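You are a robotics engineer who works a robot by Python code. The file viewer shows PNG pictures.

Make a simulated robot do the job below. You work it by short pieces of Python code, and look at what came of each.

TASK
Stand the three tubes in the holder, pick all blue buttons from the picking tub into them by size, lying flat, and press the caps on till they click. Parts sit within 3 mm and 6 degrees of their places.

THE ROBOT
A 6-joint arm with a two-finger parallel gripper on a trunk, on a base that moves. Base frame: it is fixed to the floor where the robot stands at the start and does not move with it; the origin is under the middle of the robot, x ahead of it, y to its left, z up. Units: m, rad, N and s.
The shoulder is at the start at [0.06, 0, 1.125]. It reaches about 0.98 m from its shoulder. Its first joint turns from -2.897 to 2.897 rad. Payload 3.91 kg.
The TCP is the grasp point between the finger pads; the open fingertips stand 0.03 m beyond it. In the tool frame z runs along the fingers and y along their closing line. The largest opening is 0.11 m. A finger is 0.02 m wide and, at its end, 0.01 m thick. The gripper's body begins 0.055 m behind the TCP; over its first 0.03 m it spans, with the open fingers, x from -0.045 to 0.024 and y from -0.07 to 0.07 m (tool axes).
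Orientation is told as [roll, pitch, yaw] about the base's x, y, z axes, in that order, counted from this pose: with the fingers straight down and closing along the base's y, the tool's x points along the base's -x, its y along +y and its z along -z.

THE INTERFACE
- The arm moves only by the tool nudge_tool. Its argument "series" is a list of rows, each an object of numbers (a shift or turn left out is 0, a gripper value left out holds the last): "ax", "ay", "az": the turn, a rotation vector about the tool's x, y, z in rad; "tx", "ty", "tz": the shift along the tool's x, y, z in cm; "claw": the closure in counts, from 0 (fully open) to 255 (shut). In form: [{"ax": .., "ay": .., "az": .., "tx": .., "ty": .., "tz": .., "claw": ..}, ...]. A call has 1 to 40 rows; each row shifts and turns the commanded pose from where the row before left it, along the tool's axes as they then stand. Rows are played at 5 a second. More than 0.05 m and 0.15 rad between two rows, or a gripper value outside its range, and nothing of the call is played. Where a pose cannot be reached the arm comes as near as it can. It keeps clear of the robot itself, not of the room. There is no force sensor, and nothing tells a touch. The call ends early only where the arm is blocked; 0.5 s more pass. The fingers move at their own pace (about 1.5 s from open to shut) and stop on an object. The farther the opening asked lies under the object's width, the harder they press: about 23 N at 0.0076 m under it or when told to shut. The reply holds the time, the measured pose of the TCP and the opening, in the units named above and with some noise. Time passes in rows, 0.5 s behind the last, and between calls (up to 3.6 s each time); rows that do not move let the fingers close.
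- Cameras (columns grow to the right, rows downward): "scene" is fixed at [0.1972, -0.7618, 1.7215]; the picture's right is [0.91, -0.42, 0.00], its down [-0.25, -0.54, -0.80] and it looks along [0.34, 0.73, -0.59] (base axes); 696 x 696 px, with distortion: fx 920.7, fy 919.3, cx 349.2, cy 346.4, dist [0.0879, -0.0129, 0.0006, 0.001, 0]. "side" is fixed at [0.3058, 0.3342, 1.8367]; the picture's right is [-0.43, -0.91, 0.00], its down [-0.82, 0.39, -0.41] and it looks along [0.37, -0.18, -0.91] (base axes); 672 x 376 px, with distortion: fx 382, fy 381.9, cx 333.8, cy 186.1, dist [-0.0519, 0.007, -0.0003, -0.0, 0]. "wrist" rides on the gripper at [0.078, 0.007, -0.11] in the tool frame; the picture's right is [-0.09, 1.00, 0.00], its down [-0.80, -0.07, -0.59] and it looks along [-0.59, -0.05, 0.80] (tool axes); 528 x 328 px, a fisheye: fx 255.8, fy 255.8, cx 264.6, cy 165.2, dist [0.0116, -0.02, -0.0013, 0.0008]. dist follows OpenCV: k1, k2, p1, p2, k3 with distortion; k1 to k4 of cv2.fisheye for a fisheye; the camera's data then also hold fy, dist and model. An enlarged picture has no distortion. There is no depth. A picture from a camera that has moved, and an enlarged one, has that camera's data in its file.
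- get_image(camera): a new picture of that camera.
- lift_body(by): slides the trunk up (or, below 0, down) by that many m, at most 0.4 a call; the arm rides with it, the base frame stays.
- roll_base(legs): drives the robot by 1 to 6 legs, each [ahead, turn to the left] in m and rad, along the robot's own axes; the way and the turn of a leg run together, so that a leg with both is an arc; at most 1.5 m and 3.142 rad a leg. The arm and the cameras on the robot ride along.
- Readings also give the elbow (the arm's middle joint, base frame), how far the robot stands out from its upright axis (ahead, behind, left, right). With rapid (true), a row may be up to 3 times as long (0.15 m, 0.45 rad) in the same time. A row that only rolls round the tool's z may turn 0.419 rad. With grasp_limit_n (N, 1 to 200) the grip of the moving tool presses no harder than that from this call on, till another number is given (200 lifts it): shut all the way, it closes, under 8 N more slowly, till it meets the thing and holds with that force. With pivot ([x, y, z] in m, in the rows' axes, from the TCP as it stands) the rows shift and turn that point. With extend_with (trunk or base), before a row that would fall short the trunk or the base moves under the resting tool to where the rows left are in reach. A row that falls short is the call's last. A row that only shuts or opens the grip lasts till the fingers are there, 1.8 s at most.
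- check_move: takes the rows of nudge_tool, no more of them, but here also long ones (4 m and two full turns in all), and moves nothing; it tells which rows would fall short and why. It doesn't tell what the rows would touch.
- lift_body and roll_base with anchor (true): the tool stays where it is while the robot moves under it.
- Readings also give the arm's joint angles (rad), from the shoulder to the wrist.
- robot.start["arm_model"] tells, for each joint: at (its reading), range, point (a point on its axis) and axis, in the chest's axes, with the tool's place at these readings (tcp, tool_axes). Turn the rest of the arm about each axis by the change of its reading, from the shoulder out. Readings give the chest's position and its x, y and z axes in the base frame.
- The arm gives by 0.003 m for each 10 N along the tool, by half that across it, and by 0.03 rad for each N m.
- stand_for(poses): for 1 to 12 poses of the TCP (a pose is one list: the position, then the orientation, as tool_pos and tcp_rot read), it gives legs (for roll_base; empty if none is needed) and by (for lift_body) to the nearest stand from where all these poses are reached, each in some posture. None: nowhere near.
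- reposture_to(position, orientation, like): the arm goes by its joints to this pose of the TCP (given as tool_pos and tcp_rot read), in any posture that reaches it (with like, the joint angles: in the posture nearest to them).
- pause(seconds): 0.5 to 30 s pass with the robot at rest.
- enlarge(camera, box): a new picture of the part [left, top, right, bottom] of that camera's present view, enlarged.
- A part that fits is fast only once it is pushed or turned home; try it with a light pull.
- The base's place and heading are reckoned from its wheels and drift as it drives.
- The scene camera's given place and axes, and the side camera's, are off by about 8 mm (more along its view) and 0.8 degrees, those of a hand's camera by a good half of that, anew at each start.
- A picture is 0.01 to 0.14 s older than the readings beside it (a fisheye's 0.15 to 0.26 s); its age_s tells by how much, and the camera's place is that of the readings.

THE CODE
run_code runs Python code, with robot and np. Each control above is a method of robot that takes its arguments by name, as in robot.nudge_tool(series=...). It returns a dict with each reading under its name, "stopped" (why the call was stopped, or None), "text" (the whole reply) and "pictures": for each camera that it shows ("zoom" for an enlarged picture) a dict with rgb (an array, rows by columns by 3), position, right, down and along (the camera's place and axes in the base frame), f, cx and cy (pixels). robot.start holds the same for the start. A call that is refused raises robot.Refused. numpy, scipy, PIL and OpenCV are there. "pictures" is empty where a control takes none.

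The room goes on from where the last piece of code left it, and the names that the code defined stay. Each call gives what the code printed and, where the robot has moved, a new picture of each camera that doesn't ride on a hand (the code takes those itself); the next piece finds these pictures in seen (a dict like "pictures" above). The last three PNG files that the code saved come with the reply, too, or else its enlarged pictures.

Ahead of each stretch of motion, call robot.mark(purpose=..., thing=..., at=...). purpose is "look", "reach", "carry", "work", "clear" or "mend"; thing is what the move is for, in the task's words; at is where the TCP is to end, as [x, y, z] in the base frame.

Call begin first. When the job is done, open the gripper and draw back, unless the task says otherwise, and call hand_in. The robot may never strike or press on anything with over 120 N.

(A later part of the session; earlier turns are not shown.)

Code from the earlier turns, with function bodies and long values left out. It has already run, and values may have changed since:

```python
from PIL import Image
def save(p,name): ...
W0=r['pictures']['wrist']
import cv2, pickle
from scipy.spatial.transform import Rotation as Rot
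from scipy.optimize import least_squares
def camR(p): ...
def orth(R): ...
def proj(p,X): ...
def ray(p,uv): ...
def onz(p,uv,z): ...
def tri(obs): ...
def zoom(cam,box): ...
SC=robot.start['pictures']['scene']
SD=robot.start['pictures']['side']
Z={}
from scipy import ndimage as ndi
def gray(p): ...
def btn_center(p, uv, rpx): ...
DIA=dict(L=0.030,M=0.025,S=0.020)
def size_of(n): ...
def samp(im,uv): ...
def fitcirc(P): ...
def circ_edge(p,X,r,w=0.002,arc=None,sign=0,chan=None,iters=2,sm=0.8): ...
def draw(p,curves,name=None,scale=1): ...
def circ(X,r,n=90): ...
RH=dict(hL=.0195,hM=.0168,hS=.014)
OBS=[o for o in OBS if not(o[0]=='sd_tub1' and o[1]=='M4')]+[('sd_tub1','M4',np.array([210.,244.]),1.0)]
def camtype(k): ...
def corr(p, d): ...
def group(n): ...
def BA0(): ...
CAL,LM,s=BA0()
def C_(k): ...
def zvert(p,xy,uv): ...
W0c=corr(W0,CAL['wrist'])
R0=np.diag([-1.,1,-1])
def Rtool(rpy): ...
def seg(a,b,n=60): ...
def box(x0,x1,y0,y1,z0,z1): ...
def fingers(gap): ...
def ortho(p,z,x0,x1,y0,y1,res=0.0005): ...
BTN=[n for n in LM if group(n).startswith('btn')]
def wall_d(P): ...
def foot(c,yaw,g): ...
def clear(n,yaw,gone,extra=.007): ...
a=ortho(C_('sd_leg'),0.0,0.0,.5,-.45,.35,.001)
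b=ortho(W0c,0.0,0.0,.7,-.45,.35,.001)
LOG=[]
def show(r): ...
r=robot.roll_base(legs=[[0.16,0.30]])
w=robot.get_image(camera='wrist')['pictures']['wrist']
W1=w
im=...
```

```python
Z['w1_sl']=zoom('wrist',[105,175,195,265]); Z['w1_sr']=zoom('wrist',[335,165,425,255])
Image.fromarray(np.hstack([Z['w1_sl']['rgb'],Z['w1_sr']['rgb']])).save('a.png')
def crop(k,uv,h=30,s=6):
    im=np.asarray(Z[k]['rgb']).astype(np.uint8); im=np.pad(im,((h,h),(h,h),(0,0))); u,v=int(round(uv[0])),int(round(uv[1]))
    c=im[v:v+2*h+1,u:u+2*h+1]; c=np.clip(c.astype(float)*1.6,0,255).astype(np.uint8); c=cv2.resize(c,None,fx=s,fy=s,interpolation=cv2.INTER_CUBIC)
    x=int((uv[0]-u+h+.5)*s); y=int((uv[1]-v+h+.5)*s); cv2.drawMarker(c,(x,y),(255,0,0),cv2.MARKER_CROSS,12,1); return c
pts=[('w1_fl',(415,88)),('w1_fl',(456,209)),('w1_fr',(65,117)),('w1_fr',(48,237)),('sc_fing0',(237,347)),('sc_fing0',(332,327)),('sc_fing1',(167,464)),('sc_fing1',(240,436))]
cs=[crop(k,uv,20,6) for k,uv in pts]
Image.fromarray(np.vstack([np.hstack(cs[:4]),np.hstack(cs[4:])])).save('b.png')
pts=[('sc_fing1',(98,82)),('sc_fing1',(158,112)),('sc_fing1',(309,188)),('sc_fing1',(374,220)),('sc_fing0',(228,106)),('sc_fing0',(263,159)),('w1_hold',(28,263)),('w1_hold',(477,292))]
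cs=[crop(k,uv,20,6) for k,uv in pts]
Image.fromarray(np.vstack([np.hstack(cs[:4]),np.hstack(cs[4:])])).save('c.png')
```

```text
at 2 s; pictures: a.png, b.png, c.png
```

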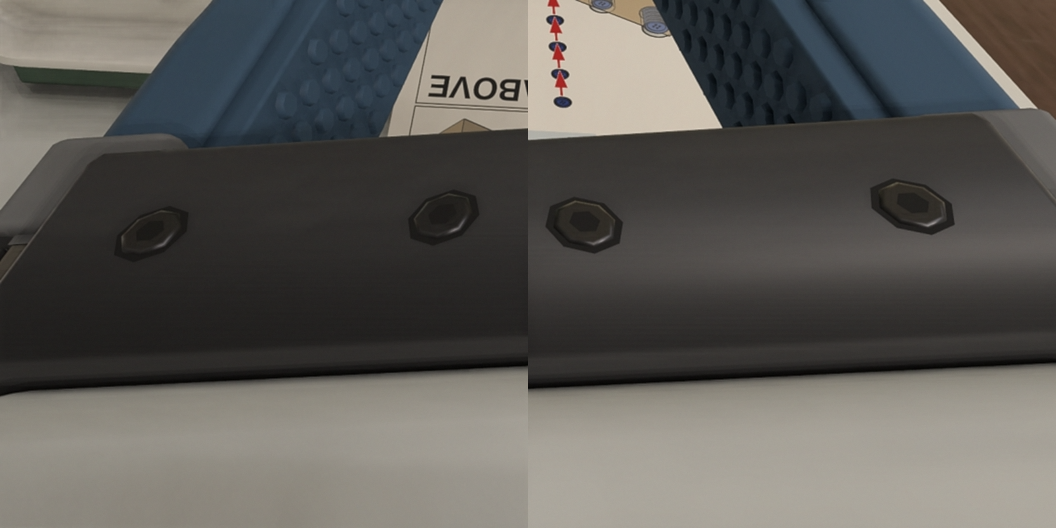

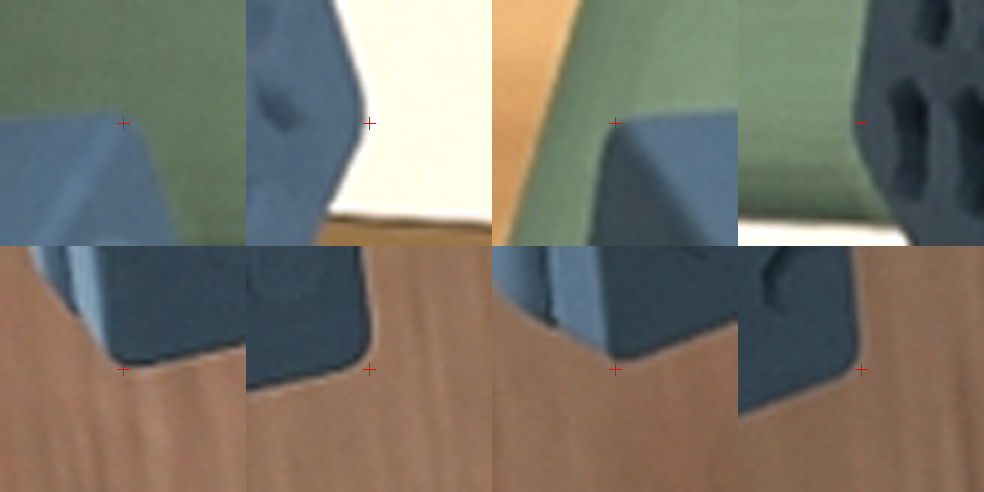

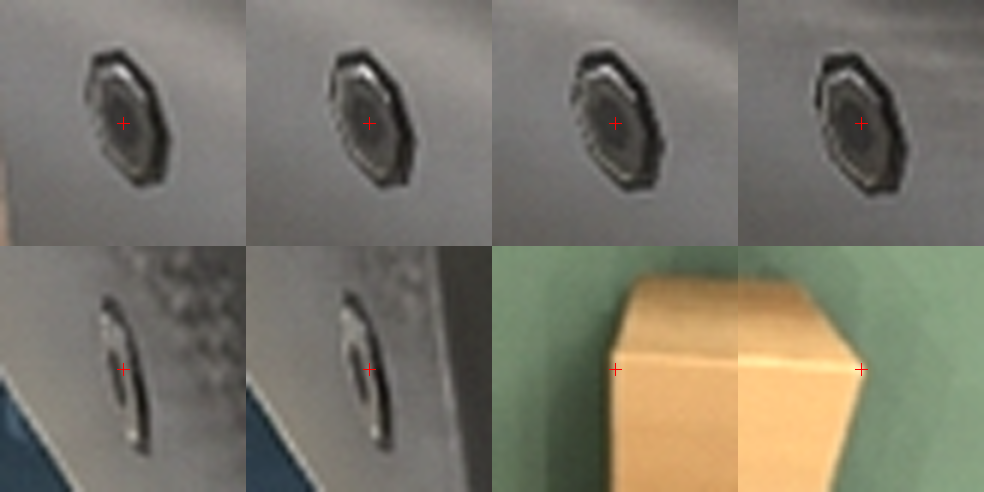

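```python
def mk_mount(az=0.0865,s=0.5938):
    c=np.sqrt(1-s*s); return np.array([[-np.sin(az),np.cos(az),0],[-c*np.cos(az),-c*np.sin(az),-s],[-s*np.cos(az),-s*np.sin(az),c]])
RM=mk_mount(); CAMT=np.array([.078,.0068,-.11])
def tool_from_cam(w):
    Rt=orth(camR(w)).T@RM; return np.array(w['position'])-Rt@CAMT,Rt
POSE={0:dict(T=tool_from_cam(W0),gap=.1099,drift=True),1:dict(T=tool_from_cam(W1),gap=.1099,drift=False)}
PK={k:(0 if k.startswith('w0') or k.endswith('0') else 1) for k in Z if k.startswith('w') or 'fing' in k}
TOBS=[('w1_fl','pad-+',(416.7,86.3),1.),('w1_fl','pad--',(456,209),1.),('w1_fr','pad++',(64.2,116.7),1.),('w1_fr','pad+-',(47,237.5),1.),
('sc_fing0','pad++',(234.5,347.5),1.),('sc_fing0','pad+-',(332.7,326),1.),('sc_fing1','pad++',(166,463.5),1.),('sc_fing1','pad+-',(240,435.3),1.),
('sc_fing1','s3',(98.6,81.2),.6),('sc_fing1','s2',(158.4,111.3),.6),('sc_fing1','s1',(309.4,187.8),.6),('sc_fing1','s0',(374,220.2),.6),('sc_fing0','s1',(228.3,107),.8),('sc_fing0','s0',(263.7,159.5),.8),
('w1_sl','s0',(151,234),1.),('w1_sl','s1',(443.5,217),1.),('w1_sr','s2',(56,225),1.),('w1_sr','s3',(384.5,206.5),1.)]
def wcam(p,T,dw):
    P,Rt=T; q=dict(p); q['position']=P+Rt@CAMT; q['right'],q['down'],q['along']=RM@Rt.T; return corr(q,dw)
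def addpose(T,d): return T[0]+d[:3],Rot.from_rotvec(d[3:]).as_matrix()@T[1]
def toolpt(n,g,gap):
    # g: screw x, screw z, inner y, outer y, pad half width, pad face offset
    if n[0]=='s': return np.array([g[0],[-g[3],-g[2],g[2],g[3]][int(n[1])],g[1]])
    return np.array([g[4]*(1 if n[4]=='+' else -1),(gap/2+g[5])*(1 if n[3]=='+' else -1),.03])
G=np.array([.022,-.06,.03,.055,.01,0.]); DP={}
from scipy.sparse import lil_matrix
def BA(sp=.001,sr=.002,verbose=True):
    global CAL,LM,G,DP
    names=sorted({o[1] for o in OBS}); gs=sorted({group(n) for n in names}); ps=sorted(POSE)
    iz=24; il=iz+len(gs); ip=il+2*len(names)
    x0=np.zeros(ip+6*len(ps)); x0[:18]=np.r_[CAL['scene'],CAL['side'],CAL['wrist']]; x0[18:24]=G
    for i,n in enumerate(names): x0[il+2*i:il+2*i+2]=LM[n][:2]; x0[iz+gs.index(group(n))]=LM[n][2]
    for i,p in enumerate(ps): x0[ip+6*i:ip+6*i+6]=DP.get(p,0)
    keys=sorted({o[0] for o in OBS}|{o[0] for o in TOBS}); by={k:[o for o in OBS if o[0]==k] for k in keys}; byt={k:[o for o in TOBS if o[0]==k] for k in keys}
    def un(x):
        return dict(scene=x[:6],side=x[6:12],wrist=x[12:18]),{n:np.r_[x[il+2*i:il+2*i+2],x[iz+gs.index(group(n))]] for i,n in enumerate(names)},x[18:24],{p:x[ip+6*i:ip+6*i+6] for i,p in enumerate(ps)}
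    def f(x,info=None):
        C,L,g,D=un(x); R=[]
        for k in keys:
            T=addpose(POSE[PK[k]]['T'],D[PK[k]]) if k in PK else None
            p=wcam(Z[k],T,C['wrist']) if camtype(k)=='wrist' else corr(Z[k],C[camtype(k)])
            X=[L[o[1]] for o in by[k]]+[T[0]+T[1]@toolpt(o[1],g,POSE[PK[k]]['gap']) for o in byt[k]]; oo=by[k]+byt[k]
            e=(proj(p,X)-np.array([o[2] for o in oo]))/np.array([o[3] for o in oo])[:,None]; R.append(e.ravel())
            if info is not None: info+=[(k,o[1],a) for o,a in zip(oo,e)]
        for c,s in(('scene',1.5),('side',1.5),('wrist',.55)): R+= [C[c][:3]/(s*np.array([.005,.005,.008])),C[c][3:]/(s*.008)]
        R.append([(g[4]-.01)/.0005,g[5]/.0007])
        for p in ps: R.append(D[p]/(np.array([.008,.008,sp,sr,sr,.015]) if POSE[p]['drift'] else np.array([sp]*3+[sr]*3)))
        return np.concatenate(R)
    s=least_squares(f,x0,loss='soft_l1',x_scale=0.001,max_nfev=25); CAL,L,G,DP=un(s.x); LM.update(L)
    if verbose:
        info=[]; f(s.x,info); print('rms',np.sqrt(np.mean(s.fun**2)).round(3),[(k,n,e.round(1)) for k,n,e in info if np.abs(e).max()>2.5])
        for c in CAL: print(c,(CAL[c][:3]*1000).round(1),np.degrees(CAL[c][3:]).round(2))
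        print('G',(G*1000).round(2)); print('z',dict(zip(gs,s.x[iz:il].round(4))))
        for p in ps: print('pose',p,(DP[p]*1000).round(1))
    return s
def C_(k):
    if camtype(k)=='wrist': return wcam(Z[k],addpose(POSE[PK[k]]['T'],DP.get(PK[k],np.zeros(6))),CAL['wrist'])
    return corr(Z[k],CAL[camtype(k)])
p=C_('w1_tub')
for n in BTN:
    if n in('S1','beigeM','pinkL','M1','M2','M4'): continue
    uv=proj(p,LM[n])[0]+[3.5,-0.5]; c,ok=btn_center(p,uv,DIA[size_of(n)]*1000*0.27)
    if ok and np.linalg.norm(c-uv)<3: OBS.append(('w1_tub',n,c,0.5))
    else: print('skip',n,uv.round(1),c.round(1),ok)
for k,d in {'w1_hold':dict(hS=(114,328),hM=(247,336),hL=(387,345)),'w1_tubes':dict(hS=(393,391)),'w1_caps':dict(hL=(112,464))}.items():
    for n,uv in d.items():
        p=C_(k); X,r_,e,E=circ_edge(p,onz(p,uv,LM[n][2])[0],RH[n]-.0006,w=0.0015,sign=1,iters=3); print(k,n,X.round(4),round(r_*2000,2),round(e,3)); OBS.append((k,n,proj(p,X)[0],0.4))
for n,uv in dict(cC=(27.5,261),cB=(477.5,291.5)).items(): OBS.append(('w1_hold',n,np.array(uv),1.))
s=BA()
```

```text
w1_hold hS [0.6385 0.2624 0.8628] 27.48 0.092
w1_hold hM [0.6276 0.3323 0.8628] 32.48 0.092
w1_hold hL [0.616  0.4071 0.8628] 37.45 0.097
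w1_tubes hS [0.6384 0.2624 0.8628] 27.48 0.09
w1_caps hL [0.6158 0.4069 0.8628] 37.52 0.099
rms 0.438 []
scene [-0.9  1.9 12.1] [-0.   -0.42 -0.05]
side [ 4.6 -0.2 -1.7] [ 0.09 -0.37 -0.56]
wrist [-0.9  2.2 -2.4] [-0.4   0.08 -0.12]
G [ 23.27 -63.88  25.07  45.74   9.68   0.7 ]
z {'btnL': np.float64(0.8587), 'btnM': np.float64(0.8583), 'btnS': np.float64(0.8579), 'cap': np.float64(0.8606), 'hold': np.float64(0.871)}
pose 0 [1.3 3.1 0.4 0.4 0.9 2.4]
pose 1 [ 0.  -0.  -0.3  1.9 -1.2 -0.5]
at 2 s; pictures: none, as the robot has not moved
```

```python
def tubes_tri():
    out={}
    for n,o in dict(Ltop=[('sc_tubes',(185,373)),('sd_tubes',(436,174)),('w0_b',(127,243))],Lbot=[('sc_tubes',(186,478)),('sd_tubes',(433,188)),('w0_b',(128,207))],
      Mtop=[('sc_tubes',(506,287)),('sd_tubes',(370,44)),('w0_b',(135,396))],Mbot=[('sc_tubes',(504,381)),('sd_tubes',(369,59)),('w0_b',(134,361))],
      Stop=[('sc_hold',(144,438)),('sd_hold',(481,261)),('w1_hold',(191,182))],Sbot=[('sc_hold',(149,513)),('sd_hold',(480,275)),('w1_hold',(191,166))]).items():
        out[n]=tri([(C_(k),uv) for k,uv in o])[0]
    return out
TT=tubes_tri(); print({k:v.round(4) for k,v in TT.items()})
def RY(yaw,tilt=None):
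    R=Rot.from_euler('z',yaw).as_matrix()@R0
    return R if tilt is None else Rot.from_rotvec(tilt).as_matrix()@R
def claw_of(g): return float(np.clip(round(255*(1-g/0.11)),0,255))
CMD=[ (POSE[1]['T'][0]+np.array(LOG[-1]['tool_pos']))/2, RY(0.3125) ]
def plan(vias,R1=None,rad=0.04,vmax=0.042,acc=0.014,turn=(0.0,1.0),vend=None,vstart=None,start=None):
    P0,Ra=start or CMD; R1=Ra if R1 is None else R1
    V=[np.array(P0,float)]+[np.array(v,float) for v in vias]; pts=[V[0]]
    for i in range(1,len(V)-1):
        a,b=V[i-1]-V[i],V[i+1]-V[i]; la,lb=np.linalg.norm(a),np.linalg.norm(b); r_=rad[i-1] if np.ndim(rad) else rad
        ra=min(r_,la*(1 if i==1 else .5)); rb=min(r_,lb*(1 if i==len(V)-2 else .5))
        A,B=V[i]+a/max(la,1e-9)*ra,V[i]+b/max(lb,1e-9)*rb
        for t in np.linspace(0,1,25): pts.append((1-t)**2*A+2*t*(1-t)*V[i]+t*t*B)
    pts.append(V[-1]); pts=np.array(pts); s=np.r_[0,np.cumsum(np.linalg.norm(np.diff(pts,axis=0),axis=1)+1e-9)]; L=s[-1]
    ss=np.linspace(0,L,601); X=np.c_[[np.interp(ss,s,pts[:,i]) for i in range(3)]].T
    rv=Rot.from_matrix(R1@Ra.T).as_rotvec(); ang=np.linalg.norm(rv)
    f=np.clip((ss/L-turn[0])/(turn[1]-turn[0]),0,1); f=0.5*f+0.5*f*f*(3-2*f)
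    df=np.gradient(f,ss)*ang; v=np.minimum(vmax,0.135/np.maximum(df,1e-9))
    if vend: v=np.where(L-ss<vend[0],np.minimum(v,vend[1]),v)
    if vstart: v=np.where(ss<vstart[0],np.minimum(v,vstart[1]),v)
    ds=L/600; v[0]=min(v[0],acc*.25); v[-1]=min(v[-1],acc*.2)
    for i in range(1,601): v[i]=min(v[i],np.sqrt(v[i-1]**2+2*acc*ds))
    for i in range(599,-1,-1): v[i]=min(v[i],np.sqrt(v[i+1]**2+2*acc*ds))
    t=np.r_[0,np.cumsum(ds/(.5*(v[1:]+v[:-1])))]; N=max(1,int(np.ceil(t[-1]))); tt=np.linspace(0,t[-1],N+1)[1:]
    return [(np.array([np.interp(a,t,X[:,i]) for i in range(3)]),Rot.from_rotvec(rv*np.interp(a,t,f)).as_matrix()@Ra) for a in tt]
def rows_of(poses,start=None):
    P,R=start or CMD; rows=[]
    for Q,S in poses:
        t=R.T@(Q-P)*100; a=Rot.from_matrix(R.T@S).as_rotvec()
        rows.append(dict(tx=float(t[0]),ty=float(t[1]),tz=float(t[2]),ax=float(a[0]),ay=float(a[1]),az=float(a[2]))); P,R=Q,S
    return rows
HIST=[]
def play(poses,claw=None,pre=(),post=(),**kw):
    global CMD,last
    rows=rows_of(poses)
    if claw is not None:
        for i,c in (claw.items() if isinstance(claw,dict) else [(0,claw)]): rows[i]['claw']=float(c)
    rows=list(pre)+rows+list(post)
    r=robot.nudge_tool(series=rows,**kw); last=r
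    if poses: CMD=[poses[-1][0].copy(),poses[-1][1].copy()]
    w=robot.get_image(camera='wrist')['pictures']['wrist']; T=tool_from_cam(w); r['w']=w; r['T']=T
    HIST.append((CMD[0].copy(),CMD[1].copy(),np.array(r['tool_pos']),np.array(r['tcp_rot']),T,r['finger_gap'],r['joint angles']))
    print(len(rows),'rows t',r['time_s'],'cmd',CMD[0].round(4),'| read-cmd',((np.array(r['tool_pos'])-CMD[0])*1000).round(1),(Rot.from_matrix(Rtool(r['tcp_rot'])@CMD[1].T).as_rotvec()*1000).round(1),'| cam-cmd',((T[0]-CMD[0])*1000).round(1),(Rot.from_matrix(T[1]@CMD[1].T).as_rotvec()*1000).round(1),'gap',r['finger_gap'],'STOP '+str(r['stopped']) if r['stopped'] else '')
    return r
tS=(TT['Stop']+TT['Sbot'])/2
tgt=[tS[0],tS[1],TT['Stop'][2]+0.05+0.03]
ps=plan([[tgt[0],tgt[1],tgt[2]+0.06],tgt],rad=0.06)
print(robot.check_move(series=rows_of(ps))['text'])
robot.mark(purpose='reach',thing='small tube',at=[float(tS[0]),float(tS[1]),0.893])
r=play(ps,claw=claw_of(0.048)); print(r['text'])
Image.fromarray(r['w']['rgb']).resize((1056,656),Image.LANCZOS).save('w.png')
```

```text
{'Ltop': array([0.5693, 0.1322, 0.883 ]), 'Lbot': array([0.5698, 0.1324, 0.8512]), 'Mtop': array([0.6512, 0.1317, 0.8803]), 'Mbot': array([0.6519, 0.1315, 0.8517]), 'Stop': array([0.5537, 0.281 , 0.8776]), 'Sbot': array([0.554 , 0.2825, 0.8507])}
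every row is in reach
9 rows t 4.3 cmd [0.5539 0.2817 0.9576] | read-cmd [ 1.7  0.9 -0.5] [-2.8  2.2  0.5] | cam-cmd [0.4 1.  0.8] [ 0.7  0.6 -1.1] gap 0.048 
time_s: 4.3
tool_pos: [0.5556, 0.2826, 0.9571]
tcp_rot: [-0.002, 0.003, 0.313]
finger_gap: 0.048
joint angles: [-0.328, 0.45, 0.0, 2.189, 0.0, 0.504, 0.328]
elbow: [0.3867, 0.1572, 1.4679]
joints allow a turn about the tool's z of: [2.618, -3.316]
trunk travel left (down, up): [-0.55, 0.06]
robot x, y, heading: [0.16, 0.0157, 0.314]
stands out: [0.514, 0.26, 0.263, 0.263]
chest position: [0.1639, 0.0135, 1.1238]
chest axes: [[0.9517, 0.3069, -0.0004], [-0.3069, 0.9517, -0.0001], [0.0004, 0.0003, 1.0]]
at 4 s; pictures: scene, side, w.png
```

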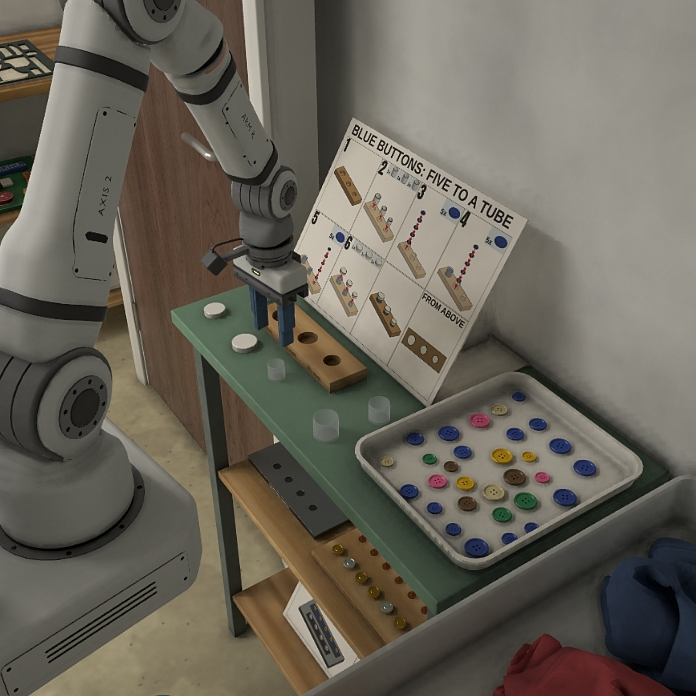

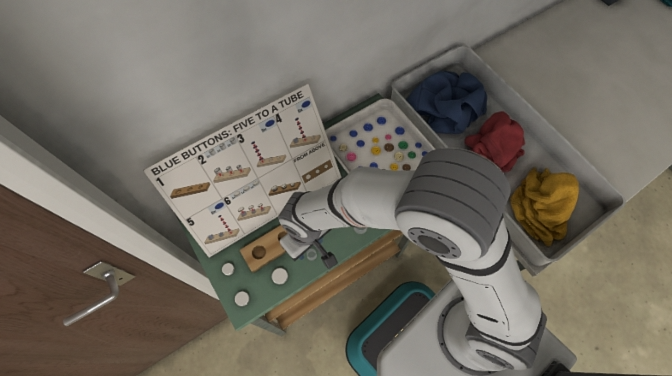

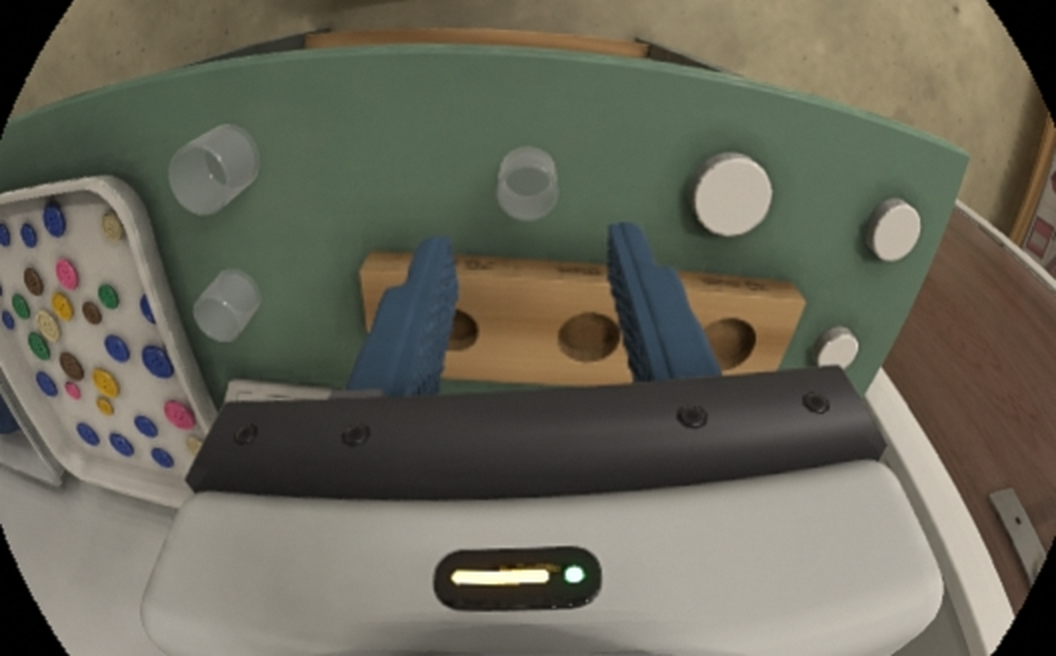

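```python
def newpose(r):
    i=max(POSE)+1; POSE[i]=dict(T=r['T'],gap=r['finger_gap'],drift=False,w=r['w'],cmd=[CMD[0].copy(),CMD[1].copy()]); return i
def Tof(i): return addpose(POSE[i]['T'],DP.get(i,np.zeros(6)))
def zat(key,i,X,half):
    cam=camtype(key)
    if cam=='wrist': full=wcam(POSE[i]['w'],Tof(i),CAL['wrist']); W,H=528,328
    elif cam=='scene': full=corr(SC,CAL['scene']); W,H=696,696
    else: full=corr(SD,CAL['side']); W,H=672,376
    u,v=proj(full,X)[0]; hx,hy=(half,half*9/16) if cam=='side' else (half,half)
    u=np.clip(u,hx,W-hx); v=np.clip(v,hy,H-hy)
    Z[key]=zoom(cam,[u-hx,v-hy,u+hx,v+hy]); PK[key]=i; return C_(key)
def mosaic(ims,name,cols=2):
    ims=[np.asarray(Z[i]['rgb']).astype(np.uint8) if isinstance(i,str) else i for i in ims]
    h=max(i.shape[0] for i in ims); w=max(i.shape[1] for i in ims); ims=[np.pad(i,((0,h-i.shape[0]),(0,w-i.shape[1]),(0,0))) for i in ims]
    while len(ims)%cols: ims.append(ims[0]*0)
    Image.fromarray(np.vstack([np.hstack(ims[j:j+cols]) for j in range(0,len(ims),cols)])).save(name)
i=newpose(r); T=Tof(i)
zat('w2_tS',i,tS,44); zat('w2_hM',i,LM['hM'],44); zat('w2_capL',i,LM['capL'],44); zat('w2_tub',i,LM['yelM'],55); zat('w2_f',i,T[0]+T[1]@[0,0,.03],70); zat('w2_capM',i,(LM['capM']+LM['capS'])/2,55)
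zat('w2_tL',i,TT['Ltop'],44); zat('w2_tM',i,TT['Mtop'],44)
zat('sc_f2',i,T[0]+T[1]@[0,0,-.015],58)
ims=[]
for k in ('w2_tS','w2_hM','w2_capL','w2_tub'):
    ims.append(draw(C_(k),[circ(TT['Stop'],.0125),circ(TT['Sbot'],.0125),circ(LM['hM'],.0162),circ(LM['capL'],.02)]+[circ(LM[n],.003,20) for n in BTN]))
mosaic(ims,'a.png')
tp=np.array([T[0]+T[1]@toolpt(n,G,.048) for n in ('pad-+','pad--','pad++','pad+-','s0','s1','s2','s3')])
print(proj(C_('w2_f'),tp[:4]).round(1)); print(proj(C_('sc_f2'),tp).round(1))
mosaic(['w2_f','sc_f2'],'b.png')
```

```text
[[118.8 241.5]
 [137.  334. ]
 [398.6 219.8]
 [397.5 315.2]]
[[392.8 559.4]
 [455.1 527. ]
 [265.4 471.6]
 [327.3 440.7]
 [385.1 289.9]
 [327.9 253.1]
 [193.7 166.7]
 [140.2 132.2]]
at 4 s; pictures: a.png, b.png
```

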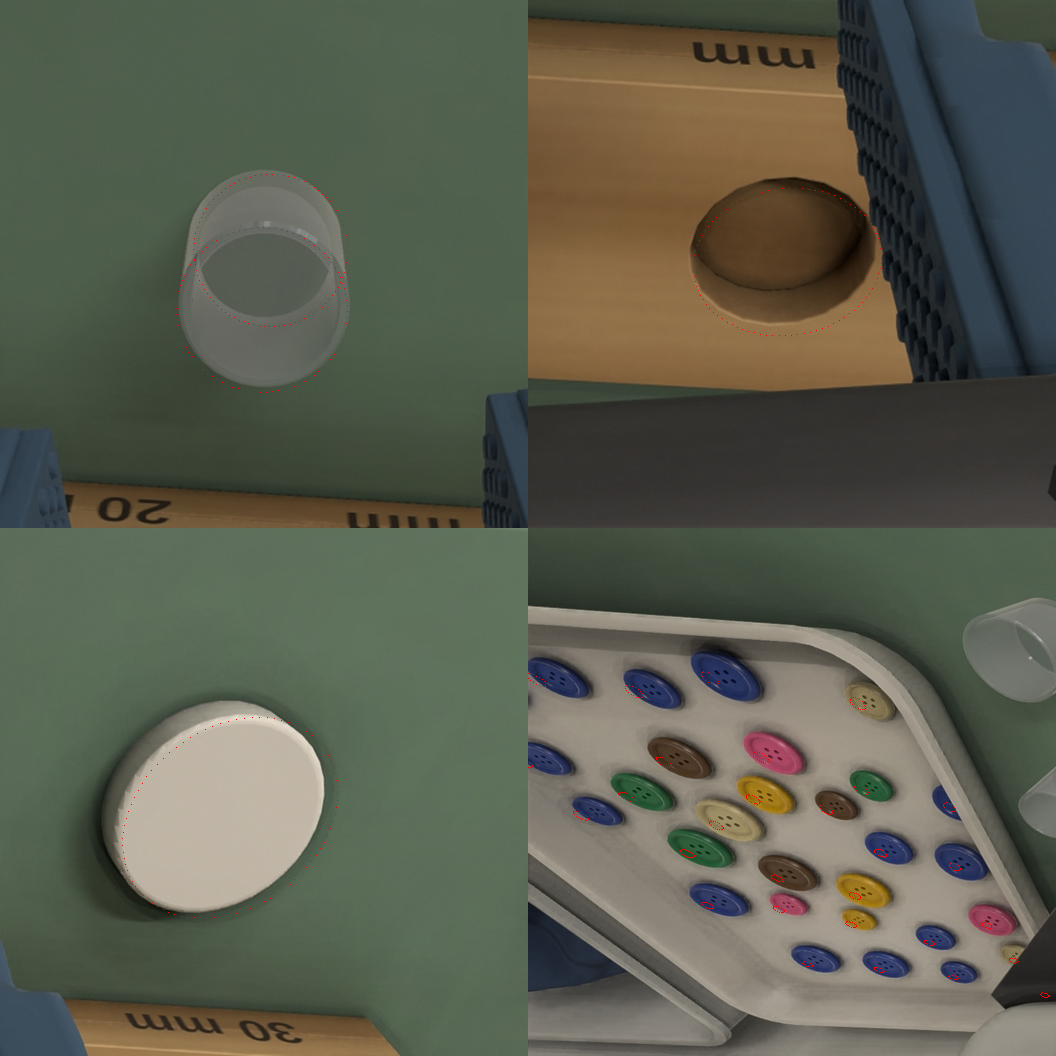

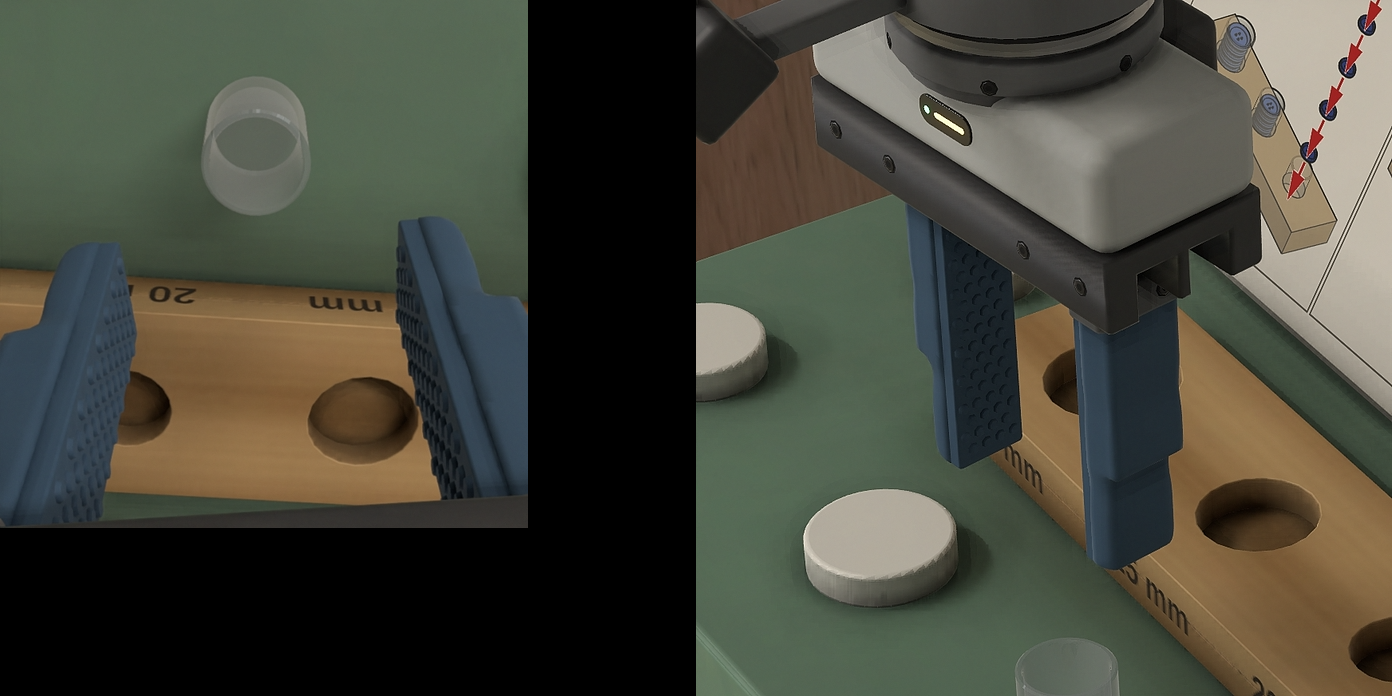

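```python
def add_btns(k,off=(0,0),tol=3.5,skip=(),sig=0.5):
    p=C_(k); H,W=p['rgb'].shape[:2]; n_=0
    for n in BTN:
        if n in skip or n in GONE: continue
        uv=proj(p,LM[n])[0]+(off(n) if callable(off) else off)
        if not(15<uv[0]<W-15 and 15<uv[1]<H-15): continue
        try: c,ok=btn_center(p,uv,DIA[size_of(n)]*1000*0.27)
        except Exception: continue
        if ok and np.linalg.norm(c-uv)<tol: OBS.append((k,n,c,sig)); n_+=1
    return n_
GONE=[]
p=C_('w2_tub'); print(add_btns('w2_tub',off=lambda n:proj(p,LM[n]-[0,0,.0045])[0]-proj(p,LM[n])[0],tol=4.5,skip=('M4','beigeM','S1'),sig=0.8))
for k,n,uv,r0,sg in [('w2_hM','hM',(254,250),.0163,1),('w2_f','hM',(363,420),.0163,1),('w2_capL','capL',(220,285),.0198,-1)]:
    p=C_(k); X,r_,e,E=circ_edge(p,onz(p,uv,LM[n][2]-.004)[0],r0,w=0.0015,sign=sg,iters=3); print(k,n,X.round(4),round(r_*2000,2),round(e,3)); OBS.append((k,n,proj(p,X)[0],0.7 if n[0]=='h' else 2.))
pts=[('w2_f',(120,244)),('w2_f',(136,334)),('w2_f',(398.5,221)),('w2_f',(396.5,315)),('sc_f2',(263.5,468.5)),('sc_f2',(326,438)),('sc_f2',(384.3,287.3)),('sc_f2',(326.5,249.7)),('sc_f2',(193,164)),('sc_f2',(139.7,129.5))]
mosaic([crop(k,uv,20,5) for k,uv in pts],'a.png',5)
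mosaic(['w2_capM','w2_tL','w2_tM','w2_tS'],'b.png')
```

```text
18
w2_hM hM [0.626 0.33  0.867] 32.17 0.06
w2_f hM [0.6259 0.3299 0.867 ] 32.16 0.067
w2_capL capL [0.5382 0.3771 0.8566] 39.91 0.045
at 4 s; pictures: a.png, b.png
```

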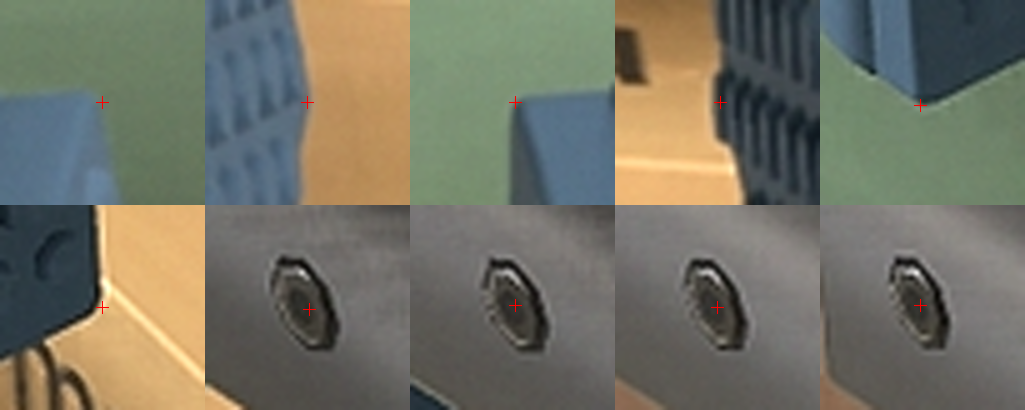

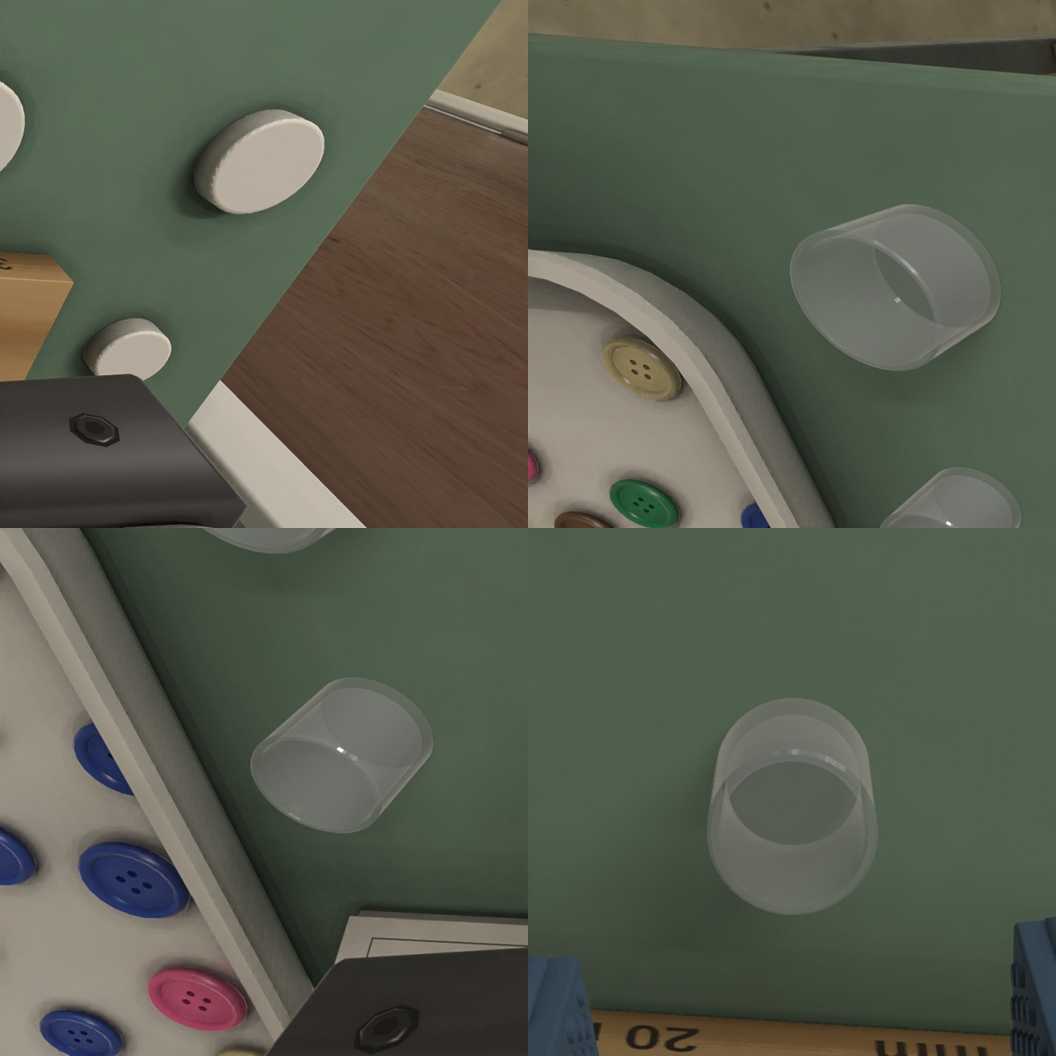

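```python
TOBS+=[('w2_f','pad-+',(119,241.6),1.),('w2_f','pad--',(136.6,334),1.5),('w2_f','pad++',(398,219.8),1.),('sc_f2','pad++',(263.3,469.2),1.),('sc_f2','pad+-',(326,437),1.),
('sc_f2','s0',(383.6,286.2),.6),('sc_f2','s1',(326.6,249.5),.6),('sc_f2','s2',(193,163.3),.6),('sc_f2','s3',(139.5,129),.6)]
OBS+=[('w2_capM','cB',np.array([73.5,282.]),1.5)]
s=BA()
from scipy.spatial import ConvexHull
def hull(p,q,n=90):
    x,y,z0,z1,r=q[:5]; P=proj(p,np.vstack([circ([x,y,z0],r,n),circ([x,y,z1],r,n)])); h=ConvexHull(P); return P[h.vertices],h.equations
def sil_edges(p,q,w=6,chan=(-.5,1,-.5),sign=1,keep=None,n=140):
    V,eq=hull(p,q); V=np.vstack([V,V[:1]]); s=np.r_[0,np.cumsum(np.linalg.norm(np.diff(V,axis=0),axis=1))]; t=np.linspace(0,s[-1],n,endpoint=False)
    P=np.c_[np.interp(t,s,V[:,0]),np.interp(t,s,V[:,1])]; N=eq[(P@eq[:,:2].T+eq[:,2]).argmax(1),:2]
    im=np.asarray(p['rgb']).astype(float); H,W=im.shape[:2]
    d=np.linspace(-w,w,int(8*w)+1); uv=P[:,None]+N[:,None]*d[None,:,None]
    if chan is None: g=np.sqrt(sum(np.gradient(samp(ndi.gaussian_filter(im[...,i],.9),uv),axis=1)**2 for i in range(3)))
    else: g=sign*np.gradient(samp(ndi.gaussian_filter(im@np.array(chan,float),.9),uv),axis=1)
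    g=ndi.gaussian_filter1d(g,2,axis=1); j=g.argmax(1); E=uv[np.arange(n),j]; ok=(j>0)&(j<len(d)-1)&(E[:,0]>2)&(E[:,0]<W-3)&(E[:,1]>2)&(E[:,1]<H-3)
    if keep is not None: ok&=keep(P,N)
    return E[ok]
def fit_cyl(cams,q0,free=(0,1,2,3,4),ws=(8,4,2.5),prior=None,keeps=None,**kw):
    q=np.array(q0,float); free=list(free)
    for w in ws:
        Es=[sil_edges(p,q,w,keep=None if keeps is None else keeps[i],**kw) for i,p in enumerate(cams)]
        def f(x):
            qq=q.copy(); qq[free]=x; R=[]
            for p,E in zip(cams,Es):
                _,eq=hull(p,qq); R.append((E@eq[:,:2].T+eq[:,2]).max(1))
            if prior is not None: R.append(prior(qq))
            return np.concatenate(R)
        s=least_squares(f,q[free],loss='cauchy',f_scale=.7,x_scale=.001,diff_step=None); q[free]=s.x
    return q,np.median(np.abs(s.fun)),Es
def drawcyl(p,q,E=None):
    im=draw(p,[circ([q[0],q[1],q[2]],q[4],120),circ([q[0],q[1],q[3]],q[4],120)])
    if E is not None:
        for u,v in E: im[int(round(v)),int(round(u))]=(255,255,0)
    return im
TT=tubes_tri(); TUBE={}; ims=[]
for n,ks,r0 in (('S',['w2_tS','sc_hold','sd_hold','w1_hold'],.0126),('M',['w2_tM','sc_tubes','sd_tubes','w1_tubes'],.015),('L',['w2_tL','sc_tubes','sd_tubes','w1_tubes'],.0175)):
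    c=(TT[n+'top']+TT[n+'bot'])/2; cams=[C_(k) for k in ks]
    q,e,Es=fit_cyl(cams,[c[0],c[1],TT[n+'bot'][2],TT[n+'top'][2],r0]); TUBE[n]=q; print(n,q.round(4),'D',round(q[4]*2000,2),'H',round((q[3]-q[2])*1000,2),round(e,2))
    ims.append(drawcyl(cams[0],q,Es[0]))
    if n=='S': ims.append(drawcyl(cams[1],q,Es[1])[168:,:528])
mosaic(ims,'a.png')
for n in('hL','hM','hS'): print(n,LM[n].round(4))
```

```text
rms 1.099 [('sc_f2', 'pad++', array([ 2.6, -1.5])), ('sc_hold', 'hM', array([0.3, 3.4])), ('sd_hold', 'hM', array([2.6, 0.3])), ('w1_hold', 'hM', array([-3.8, -1.3])), ('w2_capL', 'capL', array([7. , 0.3])), ('w2_capM', 'cB', array([4.6, 0.8])), ('w2_f', 'hM', array([7.8, 1.4])), ('w2_hM', 'hM', array([12.4,  2. ])), ('w2_tub', 'S2', array([2.9, 3.1]))]
scene [0.4 2.1 7.9] [-0.03 -0.46 -0.01]
side [ 3.2  1.7 -3. ] [ 0.18 -0.31 -0.58]
wrist [-0.8  2.3 -3. ] [-0.4   0.07 -0.13]
G [ 23.23 -64.17  25.2   45.98   9.71   0.87]
z {'btnL': np.float64(0.8568), 'btnM': np.float64(0.8564), 'btnS': np.float64(0.856), 'cap': np.float64(0.8593), 'hold': np.float64(0.8694)}
pose 0 [ 1.3  3.7 -0.  -0.3  1.8  1.8]
pose 1 [ 0.3  0.8 -0.7  1.6 -0.  -0.5]
pose 2 [-0.3 -0.8  0.9 -1.  -5.6  0. ]
S [0.5538 0.2823 0.8503 0.8759 0.0129] D 25.75 H 25.59 0.26
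M [0.652  0.1316 0.8506 0.8786 0.0155] D 30.91 H 28.01 0.23
L [0.5699 0.1323 0.8504 0.8815 0.0179] D 35.76 H 31.07 0.25
hL [0.614  0.4052 0.8694]
hM [0.6255 0.3304 0.8694]
hS [0.6366 0.2618 0.8694]
at 4 s; pictures: a.png
```

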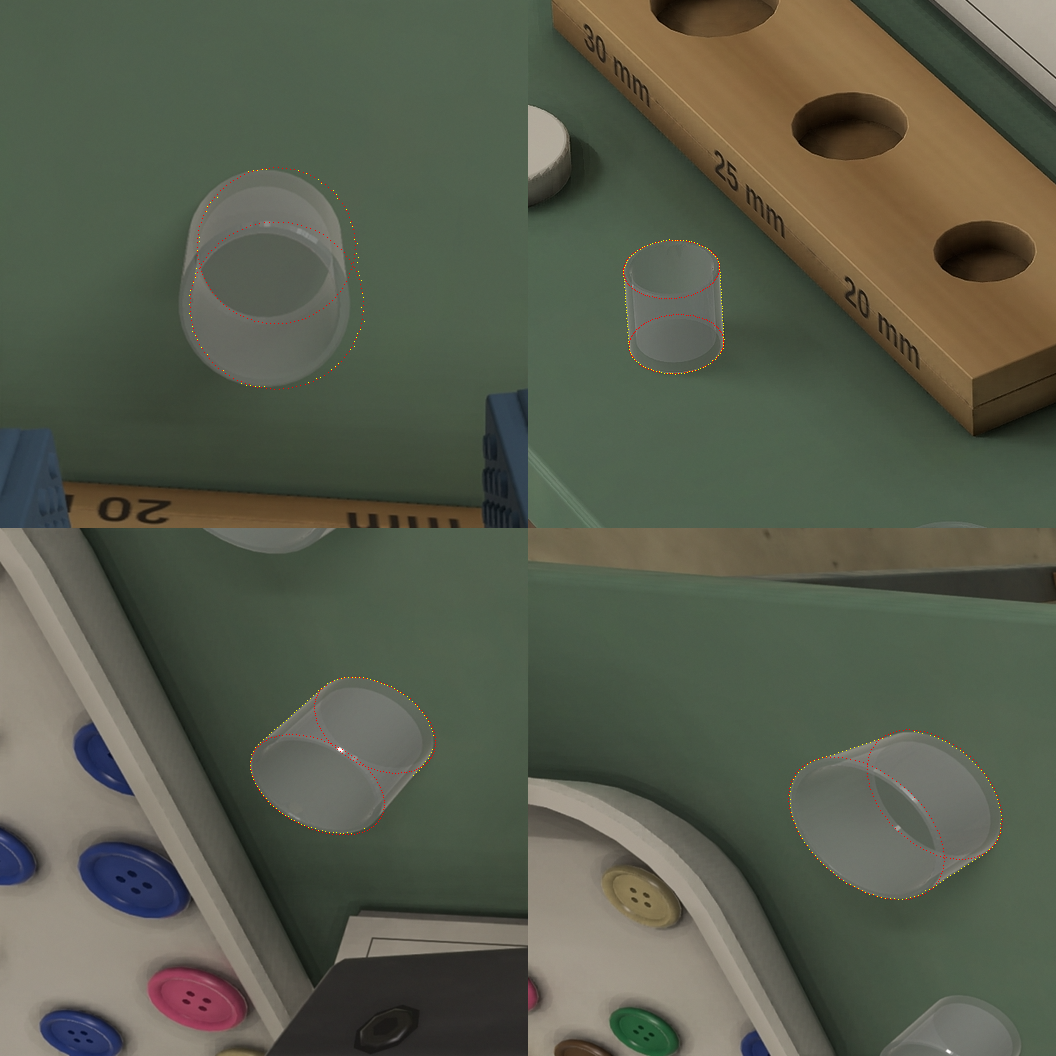

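```python
import time
def lm_solve(f,x0,iters=12,robust=2.0):
    x=x0.copy()
    for it in range(iters):
        r0=f(x); J=np.empty((len(r0),len(x)))
        for j in range(len(x)):
            xx=x.copy(); xx[j]+=1e-6; J[:,j]=(f(xx)-r0)/1e-6
        w=np.ones_like(r0) if it<2 else (1+(r0/robust)**2)**-0.25
        dx=np.linalg.lstsq(J*w[:,None],-r0*w,rcond=None)[0]; x+=dx
        if it>2 and np.abs(dx).max()<2e-5: break
    class S: pass
    s=S(); s.x=x; s.fun=f(x); Jw=J*w[:,None]; s.sd=np.sqrt(np.diag(np.linalg.pinv(Jw.T@Jw))); return s
_ls=least_squares
def BA2(**kw):
    global least_squares
    least_squares=lambda f,x0,**k: lm_solve(f,x0)
    try: return BA(**kw)
    finally: least_squares=_ls
t=time.time(); s=BA2(); print(time.time()-t,(s.sd[:30]*1000).round(2))
TT=tubes_tri(); ims=[]
for n,ks,r0 in (('S',['w2_tS','sc_hold','sd_hold','w1_hold'],.0126),('M',['w2_tM','sc_tubes','sd_tubes','w1_tubes'],.015),('L',['w2_tL','sc_tubes','sd_tubes','w1_tubes'],.0175)):
    c=(TT[n+'top']+TT[n+'bot'])/2; cams=[C_(k) for k in ks]
    q,e,Es=fit_cyl(cams,[c[0],c[1],TT[n+'bot'][2],TT[n+'top'][2],r0]); TUBE[n]=q; print(n,q.round(4),'D',round(q[4]*2000,2),'H',round((q[3]-q[2])*1000,2),round(e,2))
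    ims.append(drawcyl(cams[0],q,Es[0]))
    if n=='S': ims.append(drawcyl(cams[1],q,Es[1])[168:,:528])
mosaic(ims,'a.png')
for n in('hL','hM','hS'): print(n,LM[n].round(4))
```

```text
rms 1.005 [('sc_hold', 'hM', array([0.6, 4.1])), ('sd_hold', 'hM', array([3.3, 0.1])), ('w1_hold', 'hM', array([-4.8, -1.6])), ('w2_capL', 'capL', array([6. , 0.3])), ('w2_capM', 'cB', array([4.2, 0.8])), ('w2_f', 'hM', array([5.9, 1.3])), ('w2_hM', 'hM', array([9.3, 1.9])), ('w2_tub', 'S2', array([3., 3.]))]
scene [1.2 2.2 8. ] [-0.03 -0.5  -0.  ]
side [ 3.1  1.8 -2.5] [ 0.19 -0.29 -0.6 ]
wrist [-0.8  2.3 -3.1] [-0.39  0.06 -0.14]
G [ 23.13 -64.12  25.25  46.06   9.71   0.89]
z {'btnL': np.float64(0.8568), 'btnM': np.float64(0.8564), 'btnS': np.float64(0.8561), 'cap': np.float64(0.8596), 'hold': np.float64(0.8696)}
pose 0 [ 1.4  3.7 -0.1 -0.5  2.1  1.5]
pose 1 [ 0.3  0.7 -0.8  1.3  0.3 -0.5]
pose 2 [-0.3 -0.8  1.  -1.3 -5.2 -0.1]
3.931023359298706 [2.04 1.   3.78 0.52 1.44 1.01 1.82 1.52 2.46 1.23 1.67 1.51 0.09 0.23
 0.49 1.33 0.73 0.63 0.19 0.3  0.1  0.16 0.06 0.16 1.   1.   1.   1.05
 0.97 1.33]
S [0.5537 0.2821 0.8505 0.8761 0.0129] D 25.76 H 25.58 0.26
M [0.6519 0.1315 0.8506 0.8787 0.0154] D 30.84 H 28.06 0.24
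L [0.5698 0.1322 0.8505 0.8815 0.0179] D 35.76 H 31.03 0.26
hL [0.6138 0.4049 0.8696]
hM [0.6253 0.3299 0.8696]
hS [0.6364 0.2615 0.8696]
at 4 s; pictures: a.png
```

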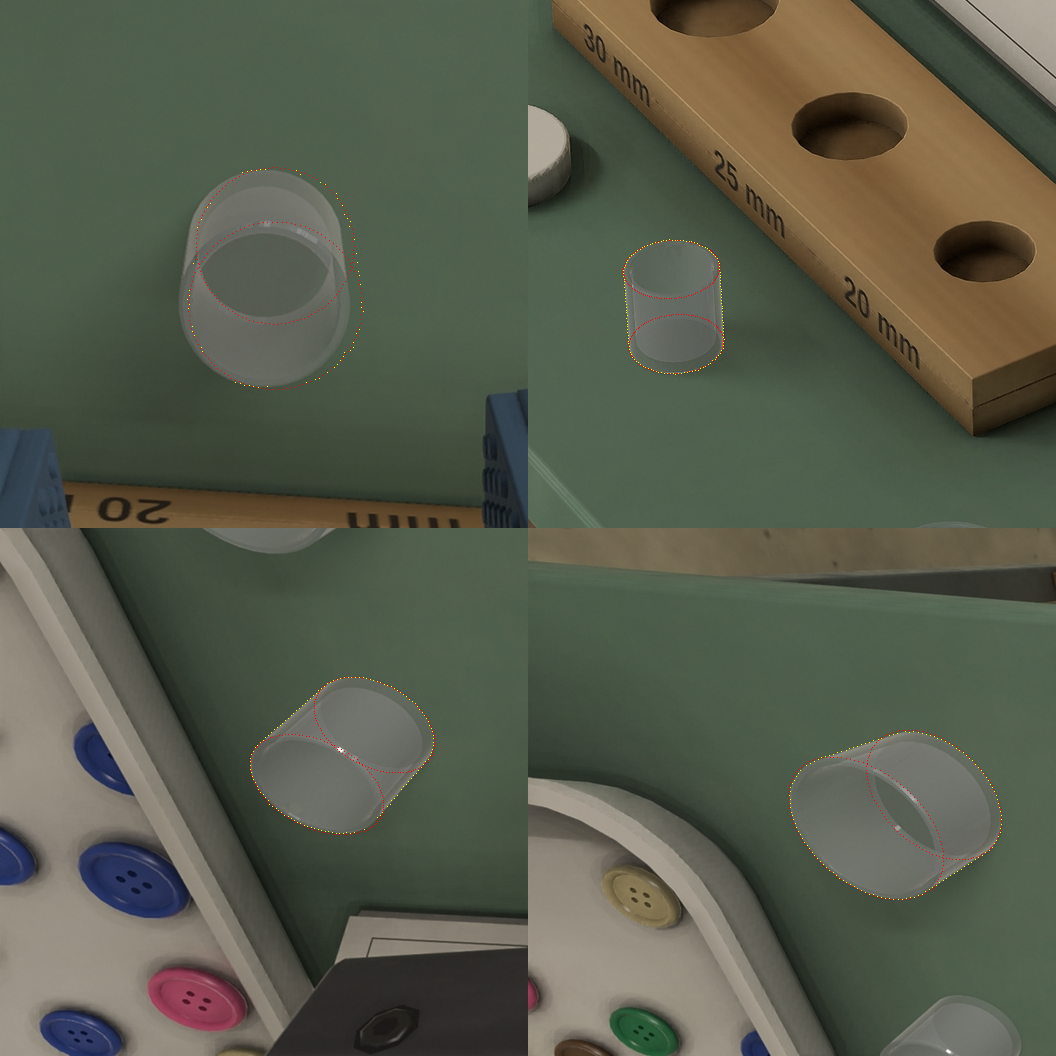

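```python
for k in Z:
    if k.startswith('w2') or k=='sc_f2': print(k,Z[k]['age_s'],Z[k]['position'],Z[k]['f'],Z[k]['cx'],Z[k]['cy'])
print(POSE[2]['w']['age_s'],POSE[2]['w']['position'])
zat('w2_tSb',2,tS,44); z=Z['w2_tSb']; print(z['age_s'],z['position'],z['f'],z['cx'],z['cy'])
w=robot.get_image(camera='wrist')['pictures']['wrist']; print(w['age_s'],w['position'])
def warp_to(src,dst):
    H,W=dst['rgb'].shape[:2]; yy,xx=np.mgrid[0:H,0:W]; D=ray(dst,np.c_[xx.ravel(),yy.ravel()]); uv=proj(src,np.array(src['position'])+D).astype(np.float32).reshape(H,W,2)
    return cv2.remap(np.asarray(src['rgb']).astype(np.uint8),uv[...,0],uv[...,1],cv2.INTER_CUBIC)
def shift(a,b):
    a=a.astype(np.float32).mean(2); b=b.astype(np.float32).mean(2); M=np.eye(2,3,dtype=np.float32)
    _,M=cv2.findTransformECC(a,b,M,cv2.MOTION_TRANSLATION,(3,100,1e-6),((a>0)&(b>0)).astype(np.uint8),5); return M[:,2].round(2)
for k in ('w2_tS','w2_hM','w2_capL','w2_tub','w2_f','w2_capM','w2_tL','w2_tM','w2_tSb'):
    print(k,'vs first full',shift(Z[k]['rgb'],warp_to(POSE[2]['w'],Z[k])),'vs new full',shift(Z[k]['rgb'],warp_to(w,Z[k])))
```

```text
w2_tS 0.223 [0.478  0.2652 1.0685] 1376.7 267.8 685.4
w2_hM 0.223 [0.478  0.2652 1.0685] 1478.0 79.8 228.4
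w2_capL 0.223 [0.478  0.2652 1.0685] 1135.5 -274.1 606.8
w2_tub 0.223 [0.478  0.2652 1.0685] 466.8 849.8 298.5
w2_f 0.223 [0.478  0.2652 1.0685] 884.5 258.4 407.7
w2_capM 0.223 [0.478  0.2652 1.0685] 663.4 -324.7 323.3
w2_tL 0.223 [0.478  0.2652 1.0685] 743.8 923.1 568.4
w2_tM 0.223 [0.478  0.2652 1.0685] 956.4 986.8 279.8
sc_f2 0.09 [ 0.1972 -0.7618  1.7215] 5517.3 809.9 566.1
0.223 [0.478  0.2652 1.0685]
0.223 [0.478  0.2652 1.0685] 1376.7 261.3 685.4
0.223 [0.478  0.2652 1.0685]
w2_tS vs first full [-3.32 -3.65] vs new full [-3.28 -3.59]
w2_hM vs first full [-2.45 -2.38] vs new full [-2.5  -2.38]
w2_capL vs first full [-2.03 -2.34] vs new full [-2.05 -2.32]
w2_tub vs first full [-0.16 -0.61] vs new full [-0.17 -0.6 ]
w2_f vs first full [-1.54 -1.38] vs new full [-1.51 -1.38]
w2_capM vs first full [-1.15 -1.44] vs new full [-1.15 -1.44]
w2_tL vs first full [-1.77 -1.7 ] vs new full [-1.78 -1.68]
w2_tM vs first full [-1.95 -1.92] vs new full [-1.95 -1.89]
w2_tSb vs first full [-3.39 -3.69] vs new full [-3.31 -3.62]
at 4 s; pictures: 067_zoom.png
```

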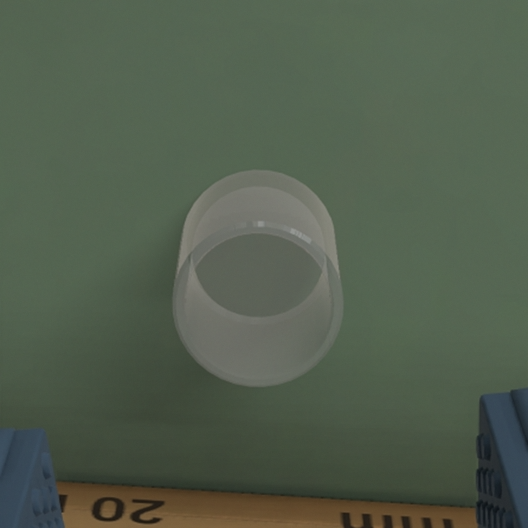

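```python
r=robot.pause(seconds=0.5); print(r['tool_pos'],r['tcp_rot'],r['time_s'],r['joint angles'])
w=robot.get_image(camera='wrist')['pictures']['wrist']; r['w']=w; r['T']=tool_from_cam(w); print(r['T'][0].round(4),POSE[2]['T'][0].round(4),w['age_s'],w['along'],POSE[2]['w']['along'],w['right'],POSE[2]['w']['right'])
i=newpose(r); T=Tof(i)
zat('w3_tS',i,tS,44); zat('w3_hM',i,LM['hM'],44); zat('w3_capL',i,LM['capL'],44); zat('w3_tub',i,LM['yelM'],55); zat('w3_capM',i,(LM['capM']+LM['capS'])/2,55); zat('w3_tL',i,TT['Ltop'],44); zat('w3_tM',i,TT['Mtop'],44); zat('sc_f3',i,T[0]+T[1]@[0,0,-.015],58)
for k in ('tS','hM','capL','tub','tL'):
    a=Z['w3_'+k]; b=dict(Z['w2_'+k]); 
    for q in('position','right','down','along'): b[q]=a[q]
    print(k,shift(a['rgb'],warp_to(b,a)))
a=Z['sc_f3']; print('scene hand',shift(a['rgb'][100:400,130:450],warp_to(Z['sc_f2'],a)[100:400,130:450]))
save(Z['w3_tS'],'a.png')
```

```text
[0.5553, 0.2824, 0.9576] [0.0, 0.003, 0.313] 4.8 [-0.328, 0.449, 0.0, 2.19, 0.0, 0.504, 0.328]
[0.5539 0.2824 0.9589] [0.5543 0.2827 0.9585] 0.235 [ 0.5789  0.1333 -0.8045] [ 0.5784  0.133  -0.8049] [-0.223   0.9748  0.0011] [-2.230e-01  9.748e-01  8.000e-04]
tS [ 1.36 -7.55]
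hM [-1.52 -9.32]
capL [-7.49 -5.26]
tub [ 8.87 -3.54]
tL [14.95 -3.4 ]
scene hand [ 0.06 -0.21]
at 5 s; pictures: scene, side, a.png
```

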